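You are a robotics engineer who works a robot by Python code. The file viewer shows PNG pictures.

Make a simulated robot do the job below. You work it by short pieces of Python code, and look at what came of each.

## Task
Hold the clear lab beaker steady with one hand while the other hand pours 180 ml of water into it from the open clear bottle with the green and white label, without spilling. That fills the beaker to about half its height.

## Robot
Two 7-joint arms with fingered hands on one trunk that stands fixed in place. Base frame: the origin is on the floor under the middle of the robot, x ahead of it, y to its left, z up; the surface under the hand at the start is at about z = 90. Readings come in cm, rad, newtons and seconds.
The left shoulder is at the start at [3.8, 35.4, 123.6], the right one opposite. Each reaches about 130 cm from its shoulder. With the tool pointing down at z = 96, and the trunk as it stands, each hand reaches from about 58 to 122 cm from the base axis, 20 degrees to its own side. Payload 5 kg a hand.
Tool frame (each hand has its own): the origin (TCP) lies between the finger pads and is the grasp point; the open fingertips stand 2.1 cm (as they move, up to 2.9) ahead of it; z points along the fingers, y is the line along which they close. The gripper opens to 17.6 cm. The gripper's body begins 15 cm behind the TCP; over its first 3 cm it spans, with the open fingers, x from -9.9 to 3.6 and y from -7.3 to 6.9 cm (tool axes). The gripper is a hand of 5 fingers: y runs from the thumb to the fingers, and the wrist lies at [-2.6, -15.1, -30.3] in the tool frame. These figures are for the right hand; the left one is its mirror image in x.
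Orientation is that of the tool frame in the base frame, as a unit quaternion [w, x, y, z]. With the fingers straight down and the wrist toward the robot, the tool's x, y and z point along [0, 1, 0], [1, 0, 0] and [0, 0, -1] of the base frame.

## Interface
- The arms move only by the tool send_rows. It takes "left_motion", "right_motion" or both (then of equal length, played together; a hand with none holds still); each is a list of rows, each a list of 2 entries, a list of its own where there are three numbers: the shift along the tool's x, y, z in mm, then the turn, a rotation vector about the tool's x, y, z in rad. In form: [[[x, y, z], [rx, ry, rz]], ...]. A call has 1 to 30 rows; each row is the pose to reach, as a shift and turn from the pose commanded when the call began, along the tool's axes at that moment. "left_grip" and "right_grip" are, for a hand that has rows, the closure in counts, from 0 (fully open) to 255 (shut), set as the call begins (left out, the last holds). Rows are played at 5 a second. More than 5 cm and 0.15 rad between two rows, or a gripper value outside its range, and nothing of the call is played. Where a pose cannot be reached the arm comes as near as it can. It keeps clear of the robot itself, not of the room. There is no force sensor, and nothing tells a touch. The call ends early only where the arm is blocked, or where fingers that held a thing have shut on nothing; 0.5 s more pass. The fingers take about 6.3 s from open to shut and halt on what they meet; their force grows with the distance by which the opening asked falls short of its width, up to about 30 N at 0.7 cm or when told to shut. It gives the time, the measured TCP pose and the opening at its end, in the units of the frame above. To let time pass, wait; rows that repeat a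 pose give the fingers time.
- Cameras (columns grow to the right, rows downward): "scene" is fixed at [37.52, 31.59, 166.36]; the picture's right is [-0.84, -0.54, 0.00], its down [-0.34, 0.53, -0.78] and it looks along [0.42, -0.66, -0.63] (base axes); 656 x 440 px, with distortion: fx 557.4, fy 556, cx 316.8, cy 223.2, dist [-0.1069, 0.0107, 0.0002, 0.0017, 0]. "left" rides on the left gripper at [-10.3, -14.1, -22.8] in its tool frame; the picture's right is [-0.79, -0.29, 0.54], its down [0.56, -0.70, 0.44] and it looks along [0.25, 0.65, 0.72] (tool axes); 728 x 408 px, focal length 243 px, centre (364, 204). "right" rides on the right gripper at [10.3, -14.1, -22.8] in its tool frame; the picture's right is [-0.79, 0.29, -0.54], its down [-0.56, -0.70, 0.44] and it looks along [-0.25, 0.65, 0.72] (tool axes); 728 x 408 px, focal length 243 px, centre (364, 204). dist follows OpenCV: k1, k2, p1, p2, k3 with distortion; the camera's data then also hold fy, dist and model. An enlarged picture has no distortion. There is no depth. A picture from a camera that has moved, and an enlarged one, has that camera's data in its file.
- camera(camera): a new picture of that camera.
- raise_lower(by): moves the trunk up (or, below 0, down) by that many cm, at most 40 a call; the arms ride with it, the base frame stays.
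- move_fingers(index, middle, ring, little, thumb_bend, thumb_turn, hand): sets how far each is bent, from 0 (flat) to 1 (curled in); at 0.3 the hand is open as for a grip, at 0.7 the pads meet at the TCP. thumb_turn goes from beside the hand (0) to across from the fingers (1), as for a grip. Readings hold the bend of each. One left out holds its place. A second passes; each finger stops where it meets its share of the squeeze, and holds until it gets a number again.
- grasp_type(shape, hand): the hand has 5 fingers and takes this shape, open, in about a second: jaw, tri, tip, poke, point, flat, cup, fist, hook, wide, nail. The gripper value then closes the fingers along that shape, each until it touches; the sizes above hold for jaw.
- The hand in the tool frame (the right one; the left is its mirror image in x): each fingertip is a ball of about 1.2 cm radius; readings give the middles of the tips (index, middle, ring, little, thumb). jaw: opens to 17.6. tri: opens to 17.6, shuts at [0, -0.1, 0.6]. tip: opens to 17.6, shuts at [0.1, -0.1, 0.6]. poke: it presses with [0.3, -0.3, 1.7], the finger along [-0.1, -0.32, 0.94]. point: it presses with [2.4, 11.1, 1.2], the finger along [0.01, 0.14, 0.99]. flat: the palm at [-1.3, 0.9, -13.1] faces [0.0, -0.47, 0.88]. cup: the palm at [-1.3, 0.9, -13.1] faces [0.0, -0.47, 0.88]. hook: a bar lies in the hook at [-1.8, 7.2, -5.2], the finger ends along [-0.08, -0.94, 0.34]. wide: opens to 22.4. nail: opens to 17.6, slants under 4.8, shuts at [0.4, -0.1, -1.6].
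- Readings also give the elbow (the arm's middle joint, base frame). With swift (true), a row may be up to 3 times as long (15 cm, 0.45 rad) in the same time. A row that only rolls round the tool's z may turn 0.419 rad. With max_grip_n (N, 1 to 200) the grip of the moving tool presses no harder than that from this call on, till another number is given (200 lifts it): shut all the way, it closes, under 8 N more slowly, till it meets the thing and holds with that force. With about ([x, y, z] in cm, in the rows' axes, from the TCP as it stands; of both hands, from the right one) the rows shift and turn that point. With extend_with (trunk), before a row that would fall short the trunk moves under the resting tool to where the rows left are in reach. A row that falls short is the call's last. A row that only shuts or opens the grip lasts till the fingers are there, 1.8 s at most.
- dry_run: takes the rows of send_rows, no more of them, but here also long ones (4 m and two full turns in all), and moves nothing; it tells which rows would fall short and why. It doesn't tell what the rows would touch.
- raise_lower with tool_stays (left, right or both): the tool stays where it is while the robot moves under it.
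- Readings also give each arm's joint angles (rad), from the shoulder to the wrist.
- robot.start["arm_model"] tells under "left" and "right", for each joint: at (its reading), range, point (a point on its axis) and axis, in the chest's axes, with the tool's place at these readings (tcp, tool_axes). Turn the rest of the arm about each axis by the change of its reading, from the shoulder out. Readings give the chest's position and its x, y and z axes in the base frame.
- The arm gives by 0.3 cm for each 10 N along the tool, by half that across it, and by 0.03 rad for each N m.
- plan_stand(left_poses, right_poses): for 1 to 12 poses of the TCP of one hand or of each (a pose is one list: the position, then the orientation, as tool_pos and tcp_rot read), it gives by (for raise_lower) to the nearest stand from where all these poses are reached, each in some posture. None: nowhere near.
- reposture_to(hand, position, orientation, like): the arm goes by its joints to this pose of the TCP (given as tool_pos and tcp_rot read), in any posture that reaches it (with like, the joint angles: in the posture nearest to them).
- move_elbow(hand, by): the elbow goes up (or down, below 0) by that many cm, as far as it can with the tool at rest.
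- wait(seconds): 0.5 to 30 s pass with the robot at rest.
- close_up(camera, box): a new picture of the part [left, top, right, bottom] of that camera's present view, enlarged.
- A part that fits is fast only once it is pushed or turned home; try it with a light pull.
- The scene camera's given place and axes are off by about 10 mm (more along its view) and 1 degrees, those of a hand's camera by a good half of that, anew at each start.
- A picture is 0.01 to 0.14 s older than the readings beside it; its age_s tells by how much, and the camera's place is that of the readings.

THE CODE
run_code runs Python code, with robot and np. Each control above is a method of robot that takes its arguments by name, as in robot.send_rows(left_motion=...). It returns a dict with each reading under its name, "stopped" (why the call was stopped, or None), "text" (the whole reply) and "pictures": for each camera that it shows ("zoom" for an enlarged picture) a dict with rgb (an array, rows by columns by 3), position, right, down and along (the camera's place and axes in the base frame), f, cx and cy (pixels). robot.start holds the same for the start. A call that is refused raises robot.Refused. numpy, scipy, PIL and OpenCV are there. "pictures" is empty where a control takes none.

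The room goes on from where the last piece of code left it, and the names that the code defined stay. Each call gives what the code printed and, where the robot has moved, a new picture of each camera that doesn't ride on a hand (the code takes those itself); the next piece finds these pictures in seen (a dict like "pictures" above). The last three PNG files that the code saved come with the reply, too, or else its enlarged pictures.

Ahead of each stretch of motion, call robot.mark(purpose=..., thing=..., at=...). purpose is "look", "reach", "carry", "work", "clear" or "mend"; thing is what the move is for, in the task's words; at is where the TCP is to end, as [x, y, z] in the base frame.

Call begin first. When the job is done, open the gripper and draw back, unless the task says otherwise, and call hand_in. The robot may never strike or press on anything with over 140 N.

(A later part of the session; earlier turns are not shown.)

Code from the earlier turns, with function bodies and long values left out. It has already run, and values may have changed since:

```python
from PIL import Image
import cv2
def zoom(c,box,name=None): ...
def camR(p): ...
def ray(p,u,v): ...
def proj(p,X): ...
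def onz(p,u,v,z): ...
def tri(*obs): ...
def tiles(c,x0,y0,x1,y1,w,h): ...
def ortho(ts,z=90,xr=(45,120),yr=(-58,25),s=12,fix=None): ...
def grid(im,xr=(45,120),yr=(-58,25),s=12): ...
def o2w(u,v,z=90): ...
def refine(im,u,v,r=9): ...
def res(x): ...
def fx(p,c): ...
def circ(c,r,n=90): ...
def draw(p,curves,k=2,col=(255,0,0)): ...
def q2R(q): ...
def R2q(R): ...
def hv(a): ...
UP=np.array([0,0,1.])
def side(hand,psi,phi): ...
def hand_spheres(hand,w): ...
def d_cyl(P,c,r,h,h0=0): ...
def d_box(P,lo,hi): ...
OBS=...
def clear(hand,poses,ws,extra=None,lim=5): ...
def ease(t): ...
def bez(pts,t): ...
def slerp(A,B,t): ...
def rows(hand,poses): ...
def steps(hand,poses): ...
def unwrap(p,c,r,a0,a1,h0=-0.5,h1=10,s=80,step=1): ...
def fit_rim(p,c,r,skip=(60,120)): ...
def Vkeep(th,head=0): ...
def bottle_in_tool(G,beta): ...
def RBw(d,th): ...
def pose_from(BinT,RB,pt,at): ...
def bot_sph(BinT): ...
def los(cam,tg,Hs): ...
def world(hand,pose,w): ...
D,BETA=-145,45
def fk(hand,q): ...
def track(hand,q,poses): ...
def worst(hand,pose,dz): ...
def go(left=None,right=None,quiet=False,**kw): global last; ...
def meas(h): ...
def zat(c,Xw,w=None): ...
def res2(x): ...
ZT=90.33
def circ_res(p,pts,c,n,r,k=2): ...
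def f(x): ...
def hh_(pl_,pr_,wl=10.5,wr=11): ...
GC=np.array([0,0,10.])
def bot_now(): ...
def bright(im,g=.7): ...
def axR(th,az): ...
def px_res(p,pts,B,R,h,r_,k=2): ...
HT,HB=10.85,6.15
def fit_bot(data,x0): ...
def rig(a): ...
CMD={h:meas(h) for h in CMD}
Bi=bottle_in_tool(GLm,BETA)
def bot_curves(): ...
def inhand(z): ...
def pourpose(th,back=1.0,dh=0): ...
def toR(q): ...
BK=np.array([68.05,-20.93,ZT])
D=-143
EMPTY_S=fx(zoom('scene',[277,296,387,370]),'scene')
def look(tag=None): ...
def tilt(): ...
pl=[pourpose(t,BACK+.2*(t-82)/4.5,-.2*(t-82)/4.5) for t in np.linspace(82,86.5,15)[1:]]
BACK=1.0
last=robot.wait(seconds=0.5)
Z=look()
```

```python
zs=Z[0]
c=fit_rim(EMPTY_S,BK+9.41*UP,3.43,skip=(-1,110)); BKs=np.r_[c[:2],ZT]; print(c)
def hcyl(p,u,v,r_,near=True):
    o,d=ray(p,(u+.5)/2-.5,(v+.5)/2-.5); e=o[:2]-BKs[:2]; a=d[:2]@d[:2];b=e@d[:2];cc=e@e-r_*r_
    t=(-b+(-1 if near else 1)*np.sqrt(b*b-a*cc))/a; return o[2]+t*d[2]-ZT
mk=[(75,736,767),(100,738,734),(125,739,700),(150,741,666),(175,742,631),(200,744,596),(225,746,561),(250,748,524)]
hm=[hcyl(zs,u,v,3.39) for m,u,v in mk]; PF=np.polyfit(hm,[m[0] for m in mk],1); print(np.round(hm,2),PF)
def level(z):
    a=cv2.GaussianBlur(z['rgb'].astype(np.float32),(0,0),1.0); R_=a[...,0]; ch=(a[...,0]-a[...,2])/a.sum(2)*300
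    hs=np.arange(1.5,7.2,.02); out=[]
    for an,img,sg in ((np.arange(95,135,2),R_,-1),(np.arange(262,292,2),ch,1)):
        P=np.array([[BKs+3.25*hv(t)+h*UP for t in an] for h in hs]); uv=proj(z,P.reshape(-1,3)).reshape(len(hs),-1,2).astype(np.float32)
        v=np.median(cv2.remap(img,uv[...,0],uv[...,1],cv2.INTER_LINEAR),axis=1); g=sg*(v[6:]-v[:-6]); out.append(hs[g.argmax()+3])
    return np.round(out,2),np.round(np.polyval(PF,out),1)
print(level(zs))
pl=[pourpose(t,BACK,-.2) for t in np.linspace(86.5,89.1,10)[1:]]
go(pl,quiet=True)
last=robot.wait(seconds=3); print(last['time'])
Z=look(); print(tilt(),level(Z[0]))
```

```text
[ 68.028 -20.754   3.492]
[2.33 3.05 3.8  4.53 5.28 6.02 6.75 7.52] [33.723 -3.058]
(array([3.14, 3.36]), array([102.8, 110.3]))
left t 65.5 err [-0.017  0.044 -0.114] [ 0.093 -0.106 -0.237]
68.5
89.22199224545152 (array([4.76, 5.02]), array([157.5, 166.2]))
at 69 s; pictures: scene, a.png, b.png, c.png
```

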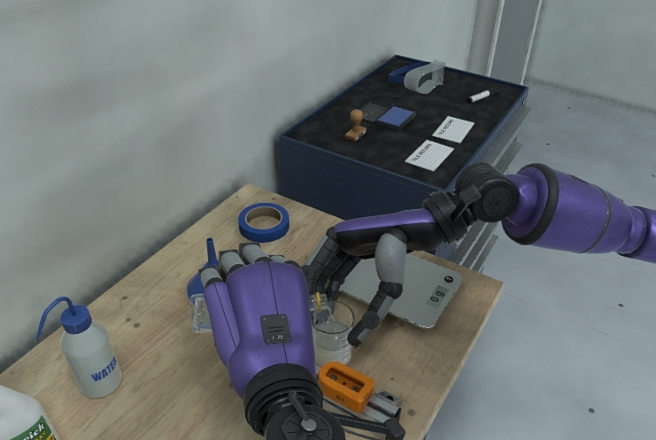

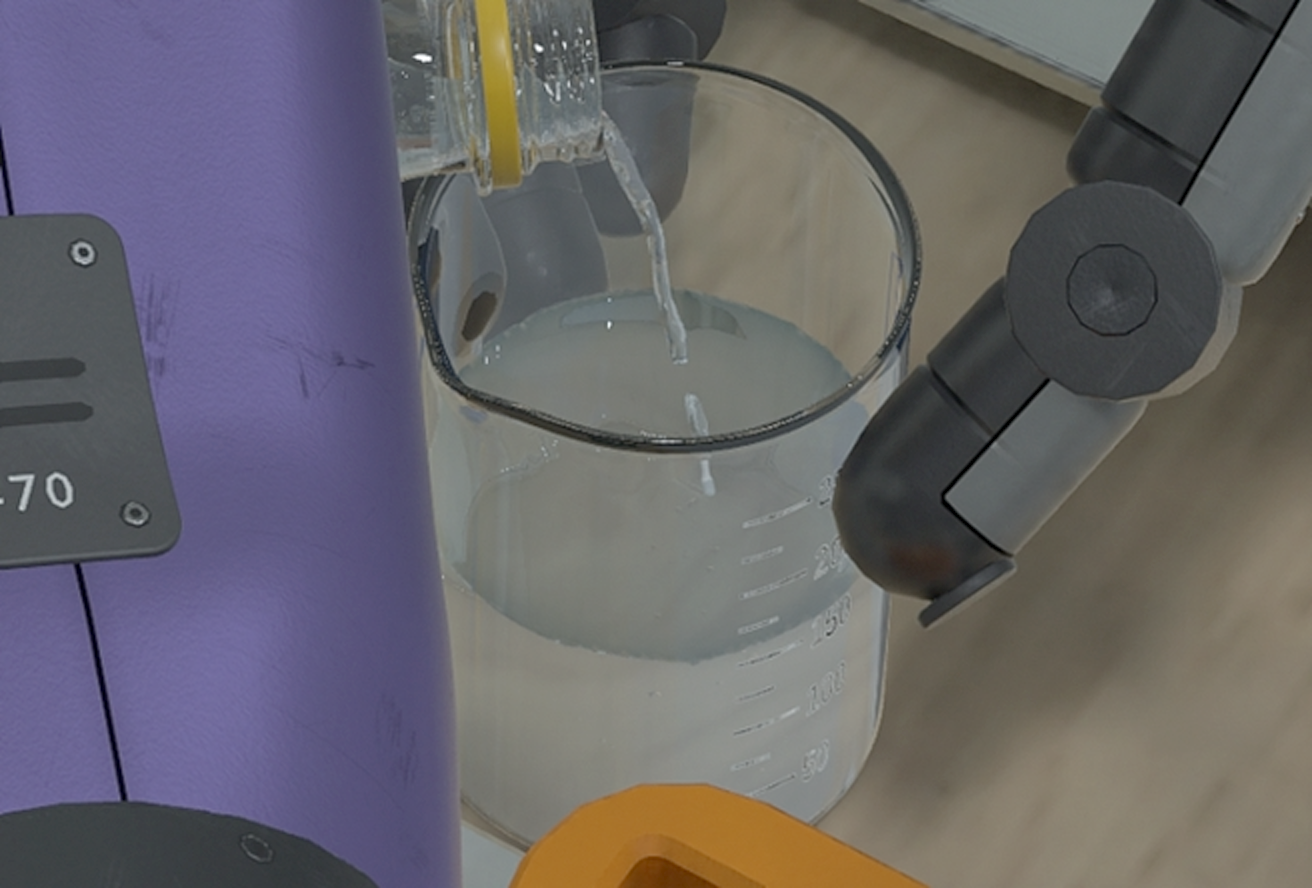

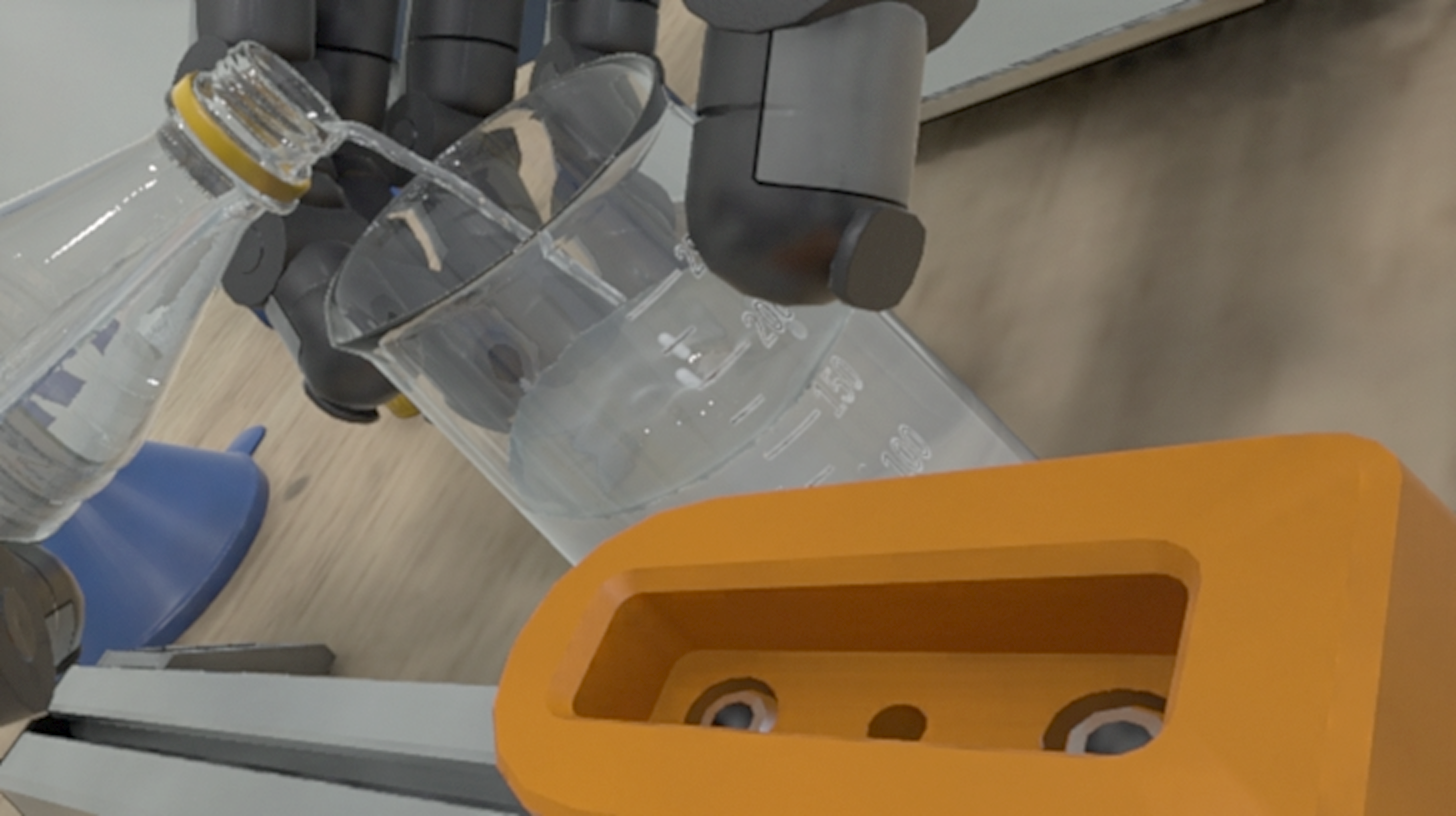

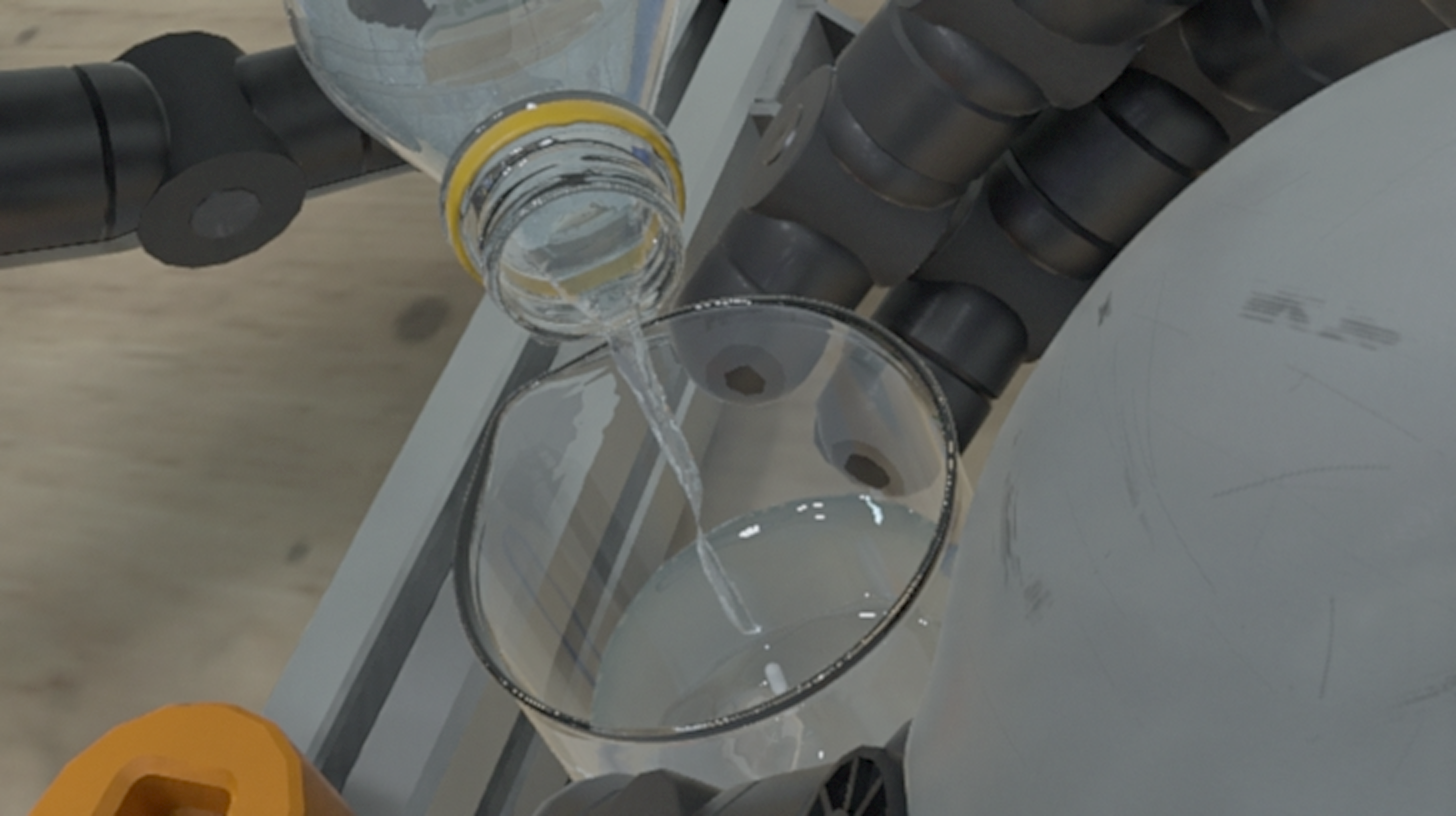

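```python
back_rows=[pourpose(t,BACK,dh) for t,dh in [(88.3,-.2),(86,-.1),(83,0),(79.5,0),(76,0),(73,0),(71,0),(70,0)]]
go([pourpose(t,BACK,-.2) for t in (89.35,89.6)],quiet=True)
done=False
for k in range(12):
    z=fx(zoom('scene',[277,296,387,370]),'scene'); lv=level(z)[1]; est=(lv[0]+lv[1]-8.2)/2
    print(last['time'],lv,est)
    if est>=178.5: done=True;break
    last=robot.wait(seconds=0.5 if est>173 else 1.0)
if done: go(back_rows,quiet=True)
Z=look(); print(tilt(),level(Z[0]))
```

```text
left t 73.2 err [-0.16   0.089 -0.04 ] [ 0.044 -0.393 -0.172]
73.2 [175.  180.4] 173.6
73.8 [172.3 181.7] 172.9
75.0 [179.7 199.3] 185.4
left t 77.1 err [-0.088  0.009  0.028] [ 0.414 -0.285 -0.237]
70.4765294828737 (array([1.78, 5.64]), array([ 57. , 187.1]))
at 77 s; pictures: scene, a.png, b.png, c.png
```

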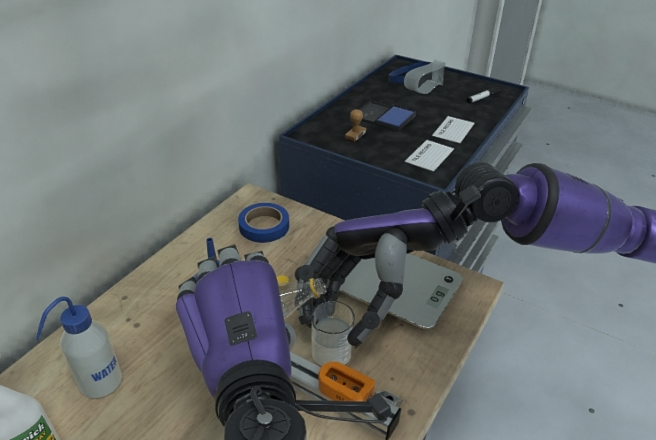

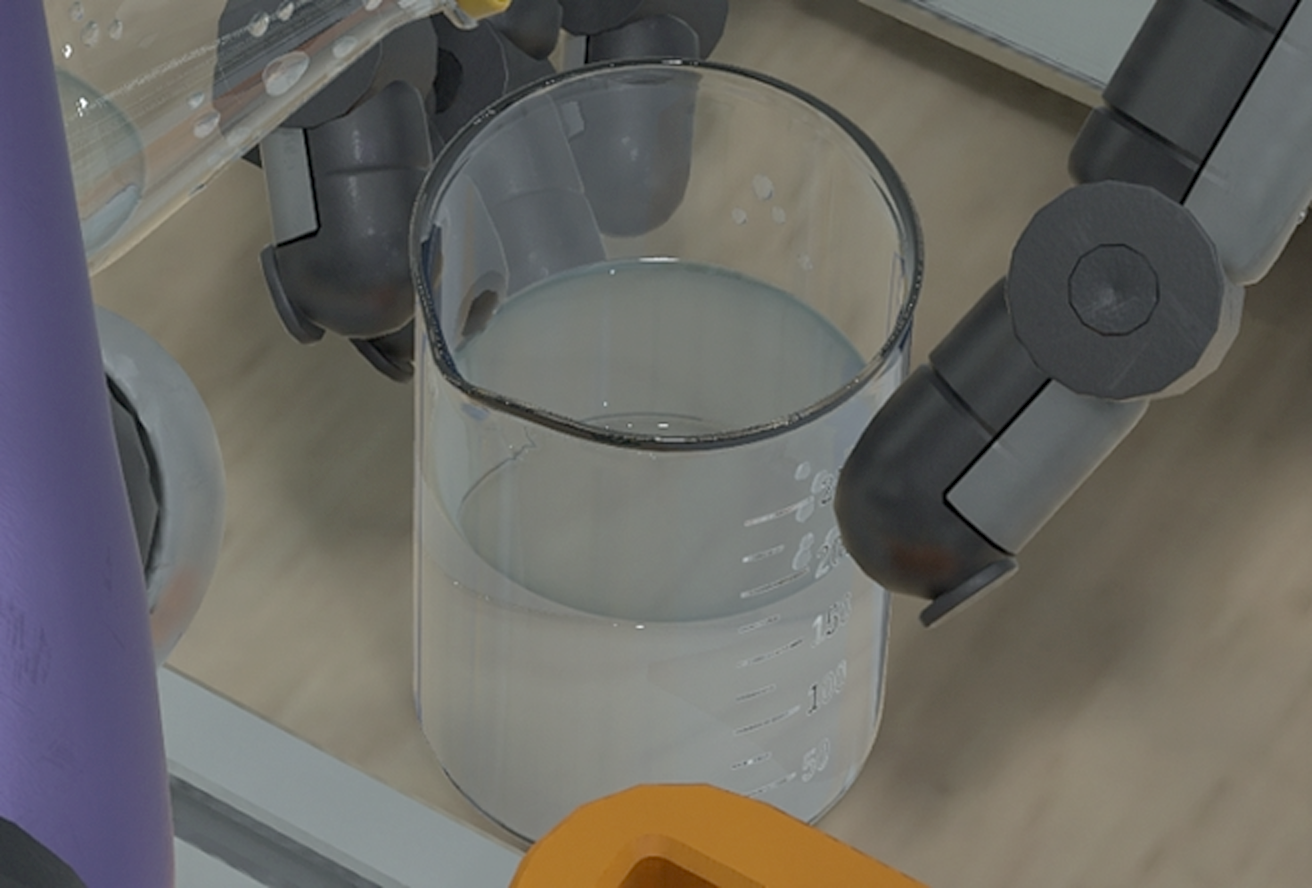

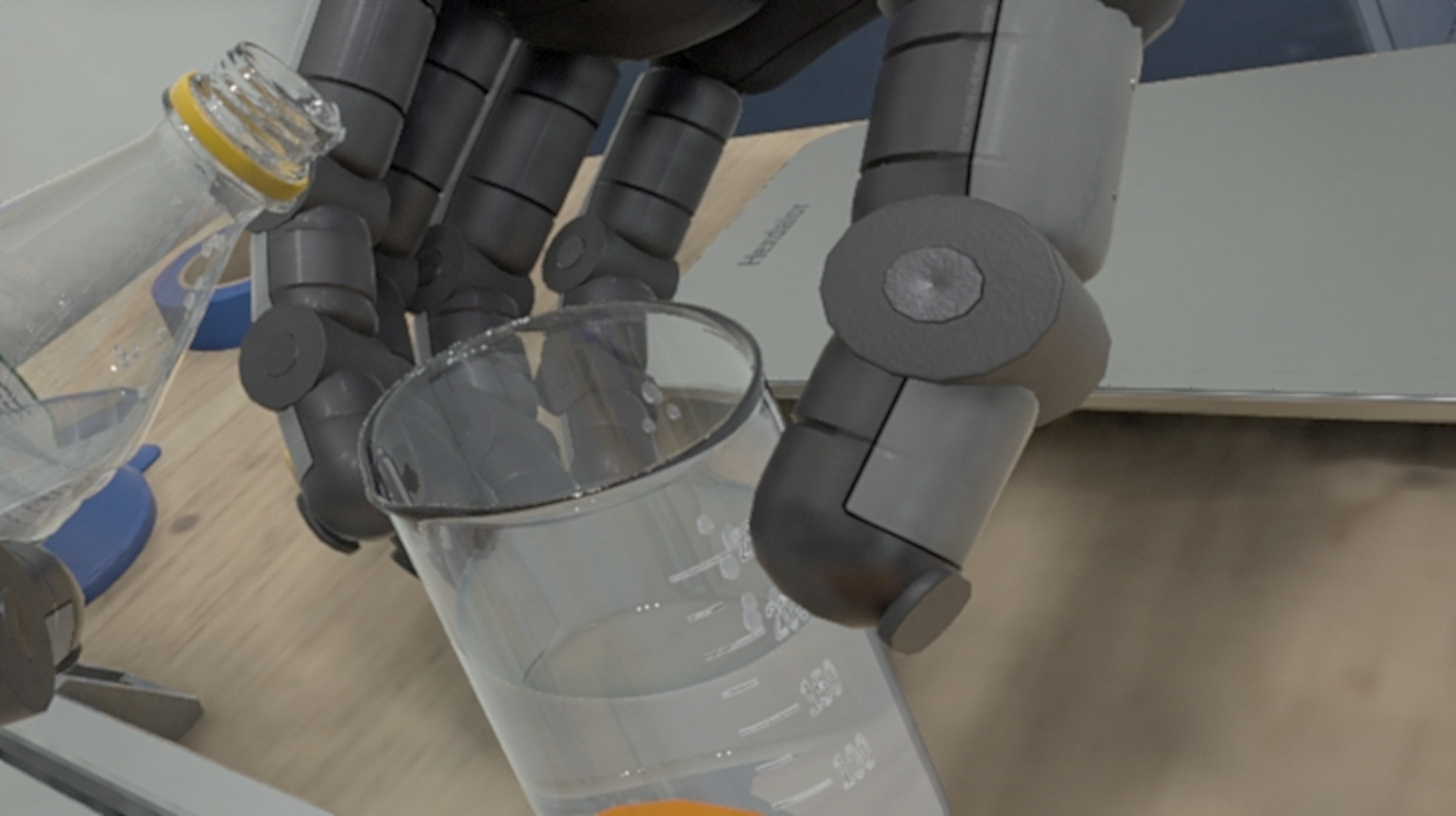

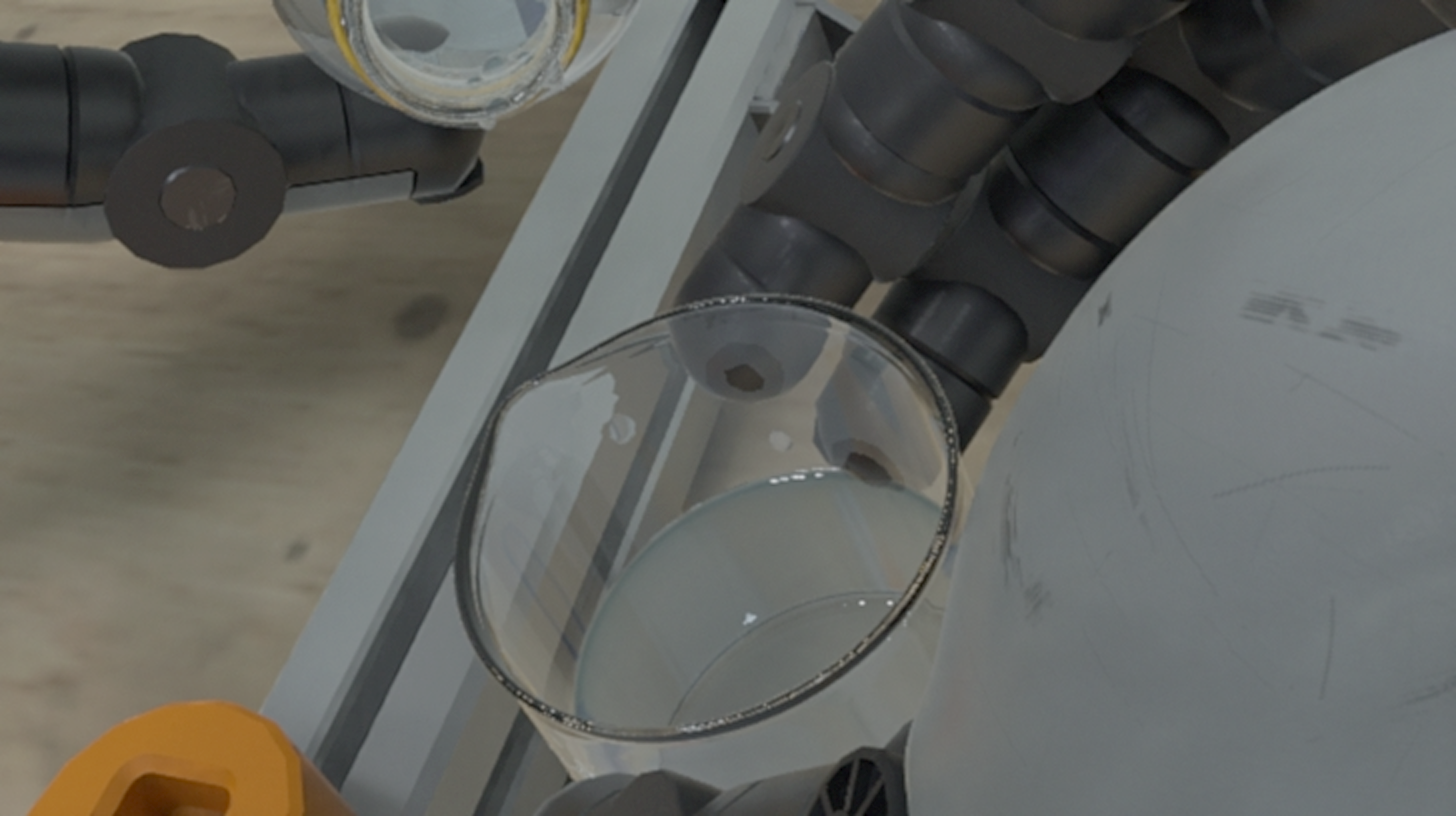

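```python
print([round(float(np.polyval(PF,hcyl(Z[0],u,v,3.26))),1) for u,v in ((742,615),(680,622),(600,617))])
BTf=np.array([92.3,-11.2,ZT]); PSf=-32
q=CMD['left']; g0=q[0]+q[1]@(Bi[0]+Bi[1]@GC); g1=BTf+GC+0.05*UP
N=30
pl=[pose_from(Bi,RBw(D+(PSf-BETA-D)*ease((i-1)/23),70*(1-ease(i/21))),GC,bez([g0,g0+[2,1,6],g1+[-3,-.5,9],g1+[0,0,5],g1],ease(i/N))) for i in range(1,N+1)]
cl=clear('left',pl,[5.6]*N,bot_sph(Bi)); print(steps('left',pl),cl,min(toR(q) for q in pl))
d=robot.dry_run(left_motion=rows('left',pl))['text']; print(d); print(np.array(last['left_fingertips'])@pl[-1][1].T+pl[-1][0])
if d.startswith('every') and all(v[0]>1.5 for k,v in cl.items() if k!='table'):
    robot.mark(purpose='carry',thing='open clear bottle',at=pl[-1][0].tolist())
    go(pl)
    cv=[circ(BTf+h*UP,r_,60) for h,r_ in [(.5,3.15),(HB,3.25),(HT,3.25),(21.05,1.2)]]
    zr=fx(zat('right',BTf+11*UP,250),'right'); Image.fromarray(bright(draw(zr,cv))).save('a.png')
    zs=fx(zat('scene',BTf+13*UP,150),'scene'); Image.fromarray(bright(draw(zs,cv))).save('b.png')
    zl=fx(zoom('left',[280,170,510,300]),'left'); print(inhand(zl))
```

```text
[180.7, 183.8, 183.5]
(np.float64(1.0975372483462995), 0.11408217614033807) {'rail': (2.1, 17), 'brk': (4.1, 17), 'beaker': (3.6, 0), 'wash': (2.6, 27), 'funnel': (2.1, 29), 'table': (-0.1, 29), 'carr': (3.2, 29)} 2.9
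every row is in reach
left fingertips at the last pose, as now bent (base frame): [[95.1, -8.4, 101.2], [94.5, -7.9, 98.3], [93.2, -7.4, 95.8], [90.9, -6.0, 93.8], [90.6, -14.9, 100.5]]
[[ 95.215  -8.497 101.179]
 [ 94.528  -8.031  98.316]
 [ 93.14   -7.491  95.865]
 [ 90.86   -5.992  93.869]
 [ 90.637 -14.989 100.537]]
time: 83.3
left_tool_pos: [92.2, -11.29, 100.45]
left_tcp_rot: [0.585, 0.219, 0.763, -0.169]
left_gripper_width: 5.22
left_shape: jaw
left_bend: [0.59, 0.58, 0.6, 0.61, 0.58, 1.0]
left_fingertips: [[-0.98, 3.79, 0.78], [2.0, 3.83, 0.73], [4.75, 3.56, -0.04], [7.39, 3.63, -2.15], [-0.22, -4.14, 0.53]]
left_joint angles: [0.885, 0.065, -1.286, 1.487, -0.511, -1.401, 2.827]
left_elbow: [41.29, 35.31, 103.75]
right_tool_pos: [68.28, -20.9, 97.62]
right_tcp_rot: [-0.317, 0.626, 0.646, 0.301]
right_gripper_width: 6.03
right_shape: jaw
right_bend: [0.58, 0.57, 0.6, 0.6, 0.55, 1.0]
right_fingertips: [[1.0, 3.99, 0.66], [-1.9, 4.08, 0.61], [-4.82, 3.41, 0.02], [-7.54, 3.91, -2.12], [-0.01, -4.83, 0.48]]
right_joint angles: [0.29, 0.812, -0.356, 2.077, 1.145, -0.864, 0.869]
right_elbow: [15.33, -70.55, 102.31]
left joints allow a turn about the tool's z of: [4.014, -1.222]
trunk travel left (down, up): [-51.5, 28.6]
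chest position: [2.59, 0.04, 135.6]
chest axes: [[0.9992, 0.0, -0.0401], [0.0, 1.0, 0.0001], [0.0401, -0.0001, 0.9992]]
left t 83.3 err [-0.149 -0.113  0.   ] [-0.011 -0.198 -0.093]
[(np.float64(462.2), np.float64(113.3), 911), (np.float64(453.7), np.float64(105.9), 900)]
at 83 s; pictures: scene, a.png, b.png
```

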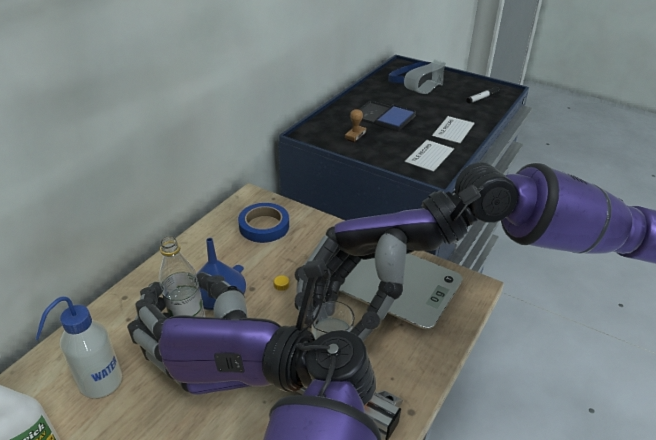

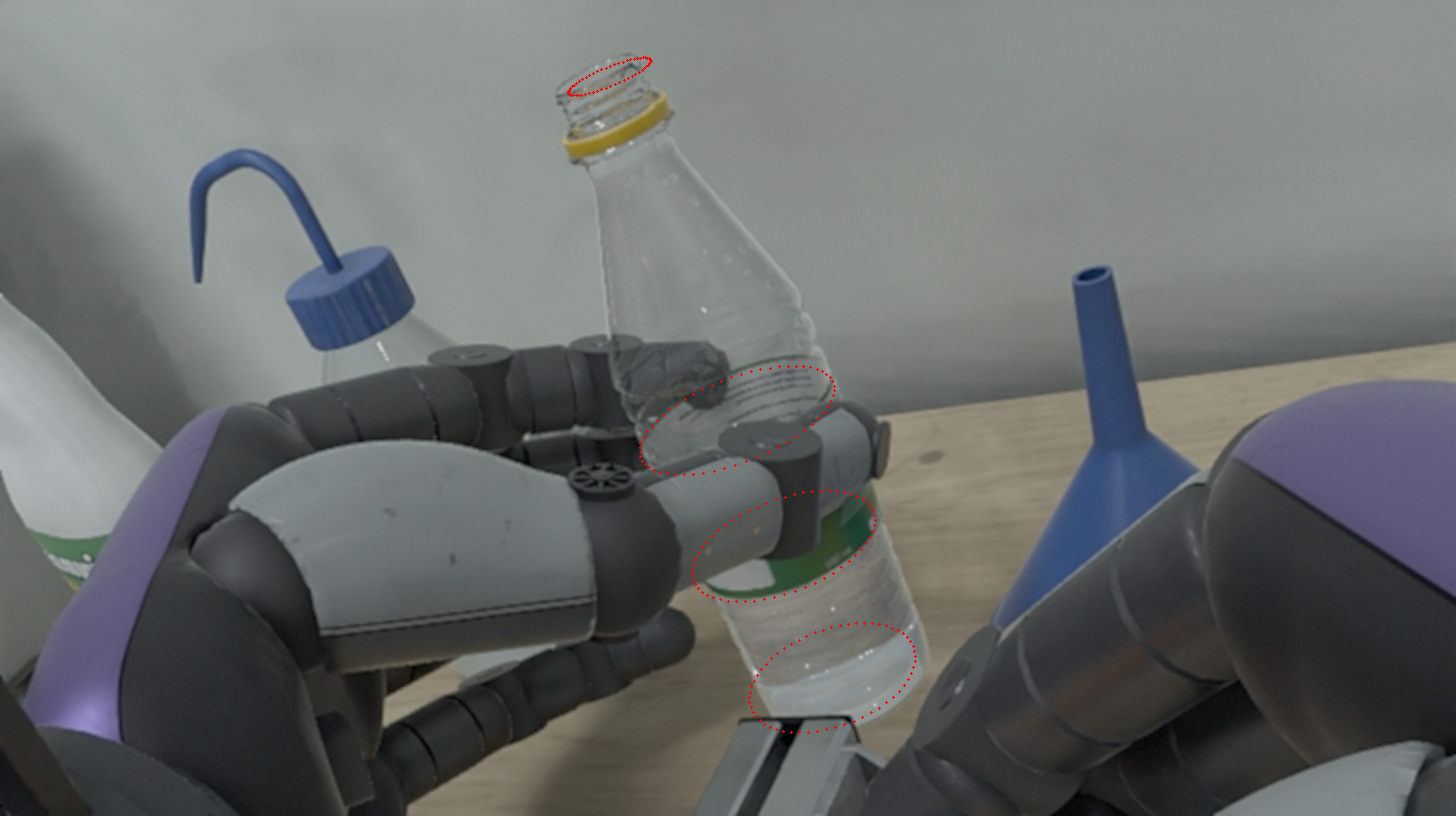

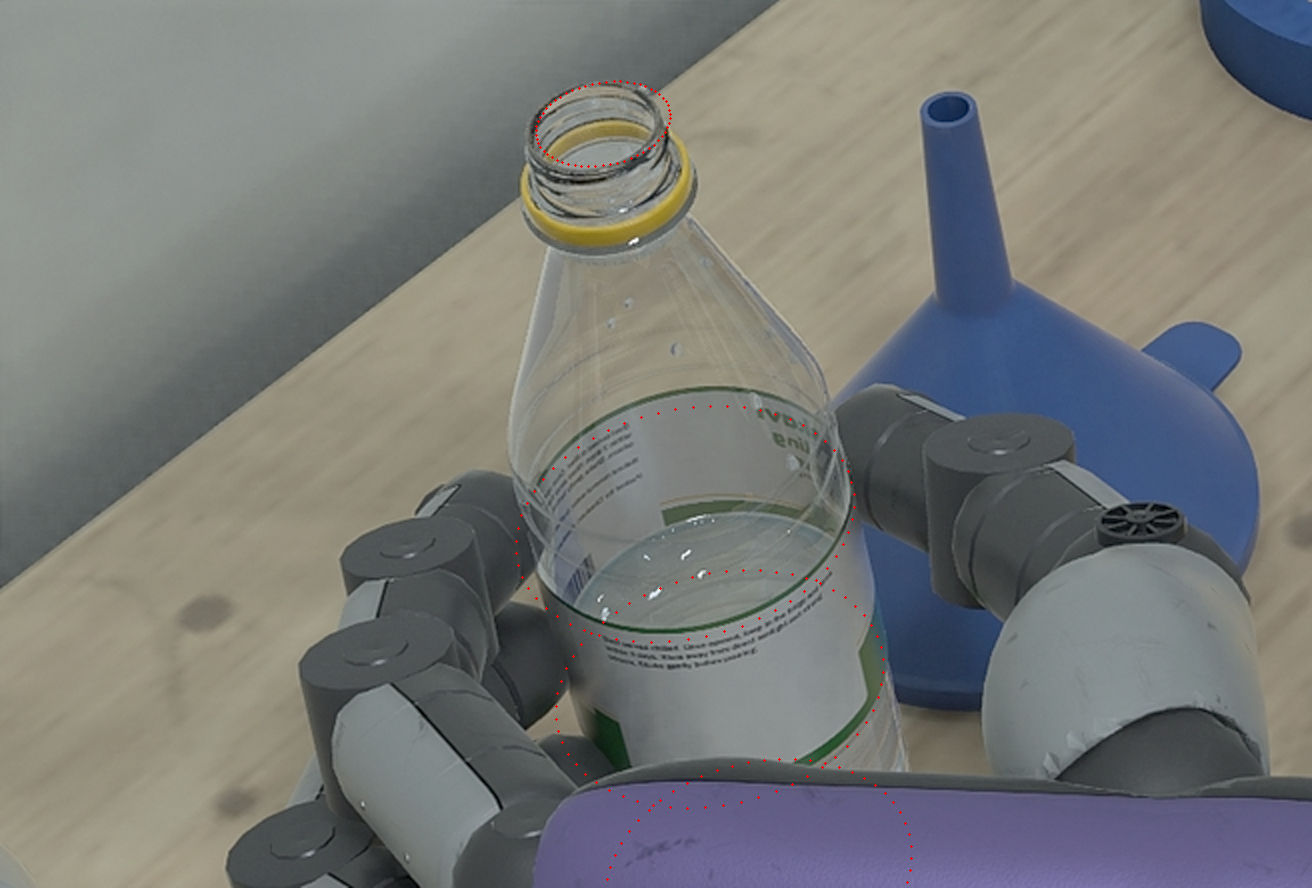

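```python
robot.mark(purpose='clear',thing='open clear bottle and clear lab beaker',at=CMD['left'][0].tolist())
go([CMD['left']],[CMD['right']],left_grip=110,right_grip=105)
zr=fx(zoom('right',[180,50,500,330]),'right'); Image.fromarray(bright(draw(zr,cv+[circ(BK+9.41*UP,3.42,60)]))).save('a.png')
zs=fx(zoom('scene',[110,215,410,400]),'scene'); Image.fromarray(bright(draw(zs,cv+[circ(BK+9.41*UP,3.42,60)]))).save('b.png')
```

```text
time: 84.9
left_tool_pos: [92.19, -11.28, 100.46]
left_tcp_rot: [0.583, 0.219, 0.764, -0.168]
left_gripper_width: 10.03
left_shape: jaw
left_bend: [0.47, 0.47, 0.47, 0.47, 0.47, 1.0]
left_fingertips: [[-1.04, 6.24, 0.69], [1.91, 6.27, 0.66], [4.88, 6.28, 0.04], [7.43, 6.74, -2.26], [0.05, -6.44, 0.5]]
left_joint angles: [0.885, 0.065, -1.286, 1.487, -0.51, -1.403, 2.827]
left_elbow: [41.29, 35.31, 103.75]
right_tool_pos: [68.26, -20.9, 97.64]
right_tcp_rot: [-0.317, 0.626, 0.646, 0.302]
right_gripper_width: 10.32
right_shape: jaw
right_bend: [0.47, 0.47, 0.47, 0.46, 0.46, 1.0]
right_fingertips: [[1.08, 6.41, 0.76], [-1.9, 6.36, 0.6], [-4.79, 6.41, -0.02], [-7.43, 6.92, -2.1], [0.04, -6.52, 0.44]]
right_joint angles: [0.288, 0.812, -0.356, 2.077, 1.145, -0.86, 0.867]
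right_elbow: [15.15, -70.65, 102.49]
left joints allow a turn about the tool's z of: [4.014, -1.222]
right joints allow a turn about the tool's z of: [2.269, -3.491]
trunk travel left (down, up): [-51.5, 28.6]
chest position: [2.57, 0.04, 135.6]
chest axes: [[0.9992, 0.0, -0.0399], [0.0, 1.0, 0.0001], [0.0399, -0.0001, 0.9992]]
left t 84.9 err [-0.159 -0.103  0.01 ] [ 0.146  0.019 -0.04 ]
right t 84.9 err [0.01 0.02 0.01] [-0.106 -0.11   0.037]
at 85 s; pictures: scene, a.png, b.png
```

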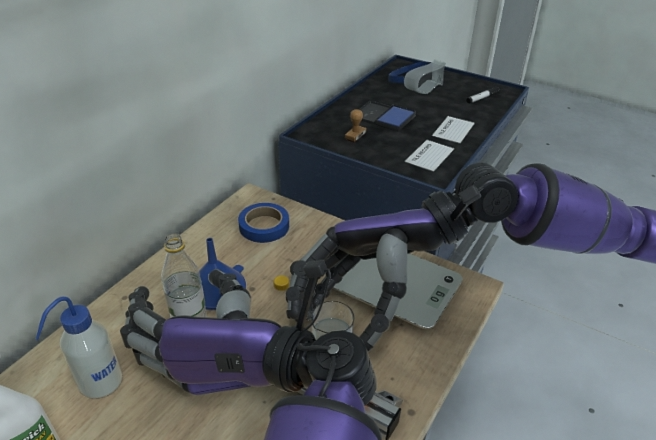

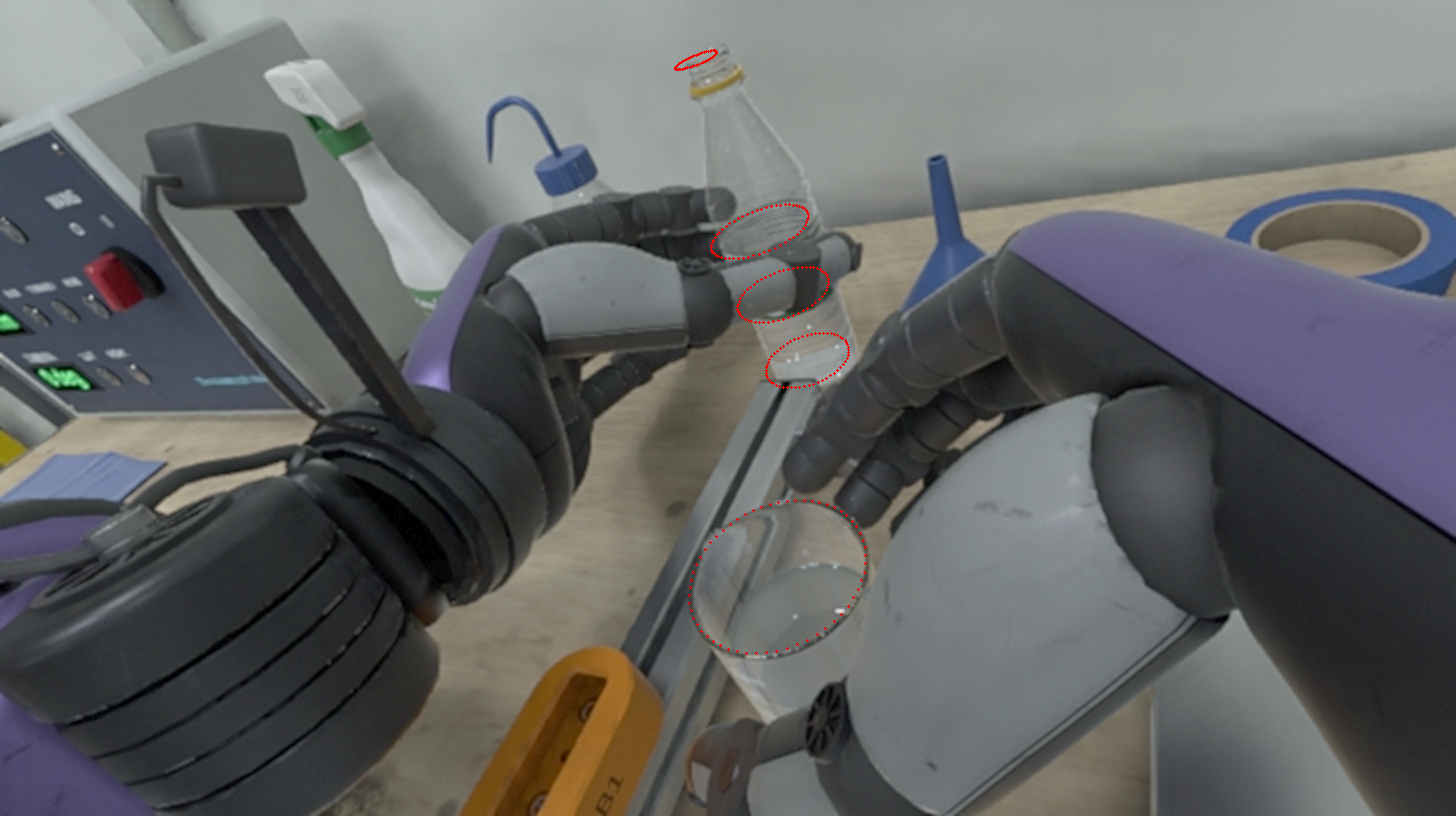

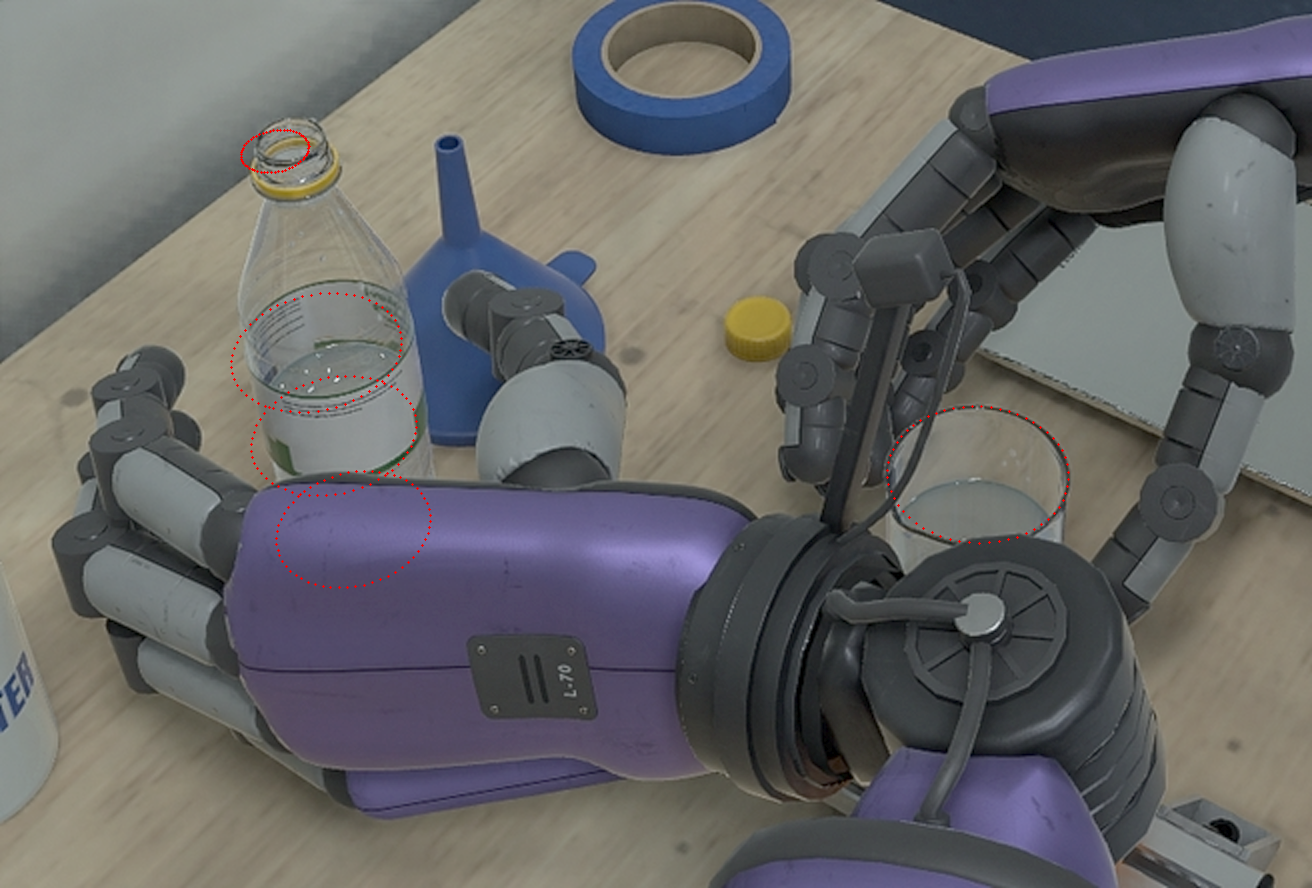

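```python
BT=np.array([92.4,-11.9,ZT])
OBS['bottle']=lambda P:np.minimum.reduce([d_cyl(P,BT,r,h) for r,h in [(3.25,14),(2.5,16),(1.7,21.1)]])
CMD={h:meas(h) for h in CMD}; N=14
p0,R0=CMD['left']; R1=side('left',-50,25)
pl=[(bez([p0,p0-9*hv(-30)+2*UP,np.array([79,-.5,114])],ease(i/N)),slerp(R0,R1,ease((i-4)/(N-4)))) for i in range(1,N+1)]
p0,R0=CMD['right']
pr=[(bez([p0,p0-6*hv(92)+5*UP,np.array([67,-35,114])],ease(i/N)),R0) for i in range(1,N+1)]
cl,cr=clear('left',pl,[10]*N),clear('right',pr,[10.3]*N); print(cl,cr,steps('left',pl),steps('right',pr))
d=robot.dry_run(left_motion=rows('left',pl),right_motion=rows('right',pr))['text']; print(d)
if d.startswith('every') and min(v[0] for v in list(cl.values())+list(cr.values()))>.9:
    robot.mark(purpose='clear',thing='open clear bottle and clear lab beaker',at=pl[-1][0].tolist())
    go(pl,pr,quiet=True)
    zs=fx(zoom('scene',[277,296,387,370]),'scene'); Image.fromarray(bright(draw(zs,[]))).save('a.png')
    Image.fromarray(draw(zoom('scene',[60,180,460,440]),[])).save('b.png')
    Image.fromarray(bright(draw(zat('right',BK+[3,2,4],300),[]))).save('c.png')
```

```text
{'table': (2.3, 0), 'carr': (3.3, 0), 'wash': (2.0, 0), 'funnel': (4.9, 0), 'bottle': (1.3, 1), 'green': (4.3, 7)} {'table': (1.6, 0), 'rail': (4.2, 0), 'carr': (3.2, 0), 'scale': (2.3, 0), 'beaker': (1.4, 2)} (np.float64(2.408097037760632), 0.05269179360728406) (np.float64(2.4111547718462436), 0.0)
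every row is in reach
left fingertips at the last pose, as now bent (base frame): [[84.5, 2.8, 114.5], [83.8, 3.8, 111.9], [82.6, 5.2, 109.6], [80.9, 7.8, 108.1], [74.4, -4.9, 113.7]]
right fingertips at the last pose, as now bent (base frame): [[73.4, -33.4, 114.4], [73.5, -35.4, 112.1], [73.5, -37.6, 110.1], [74.2, -40.9, 109.4], [60.4, -34.8, 113.7]]
left t 88.3 err [-0.02  0.06  0.01] [-0.137 -0.247  0.039]
right t 88.3 err [0.06 0.16 0.  ] [-0.148  0.143  0.073]
at 88 s; pictures: scene, a.png, b.png, c.png
```

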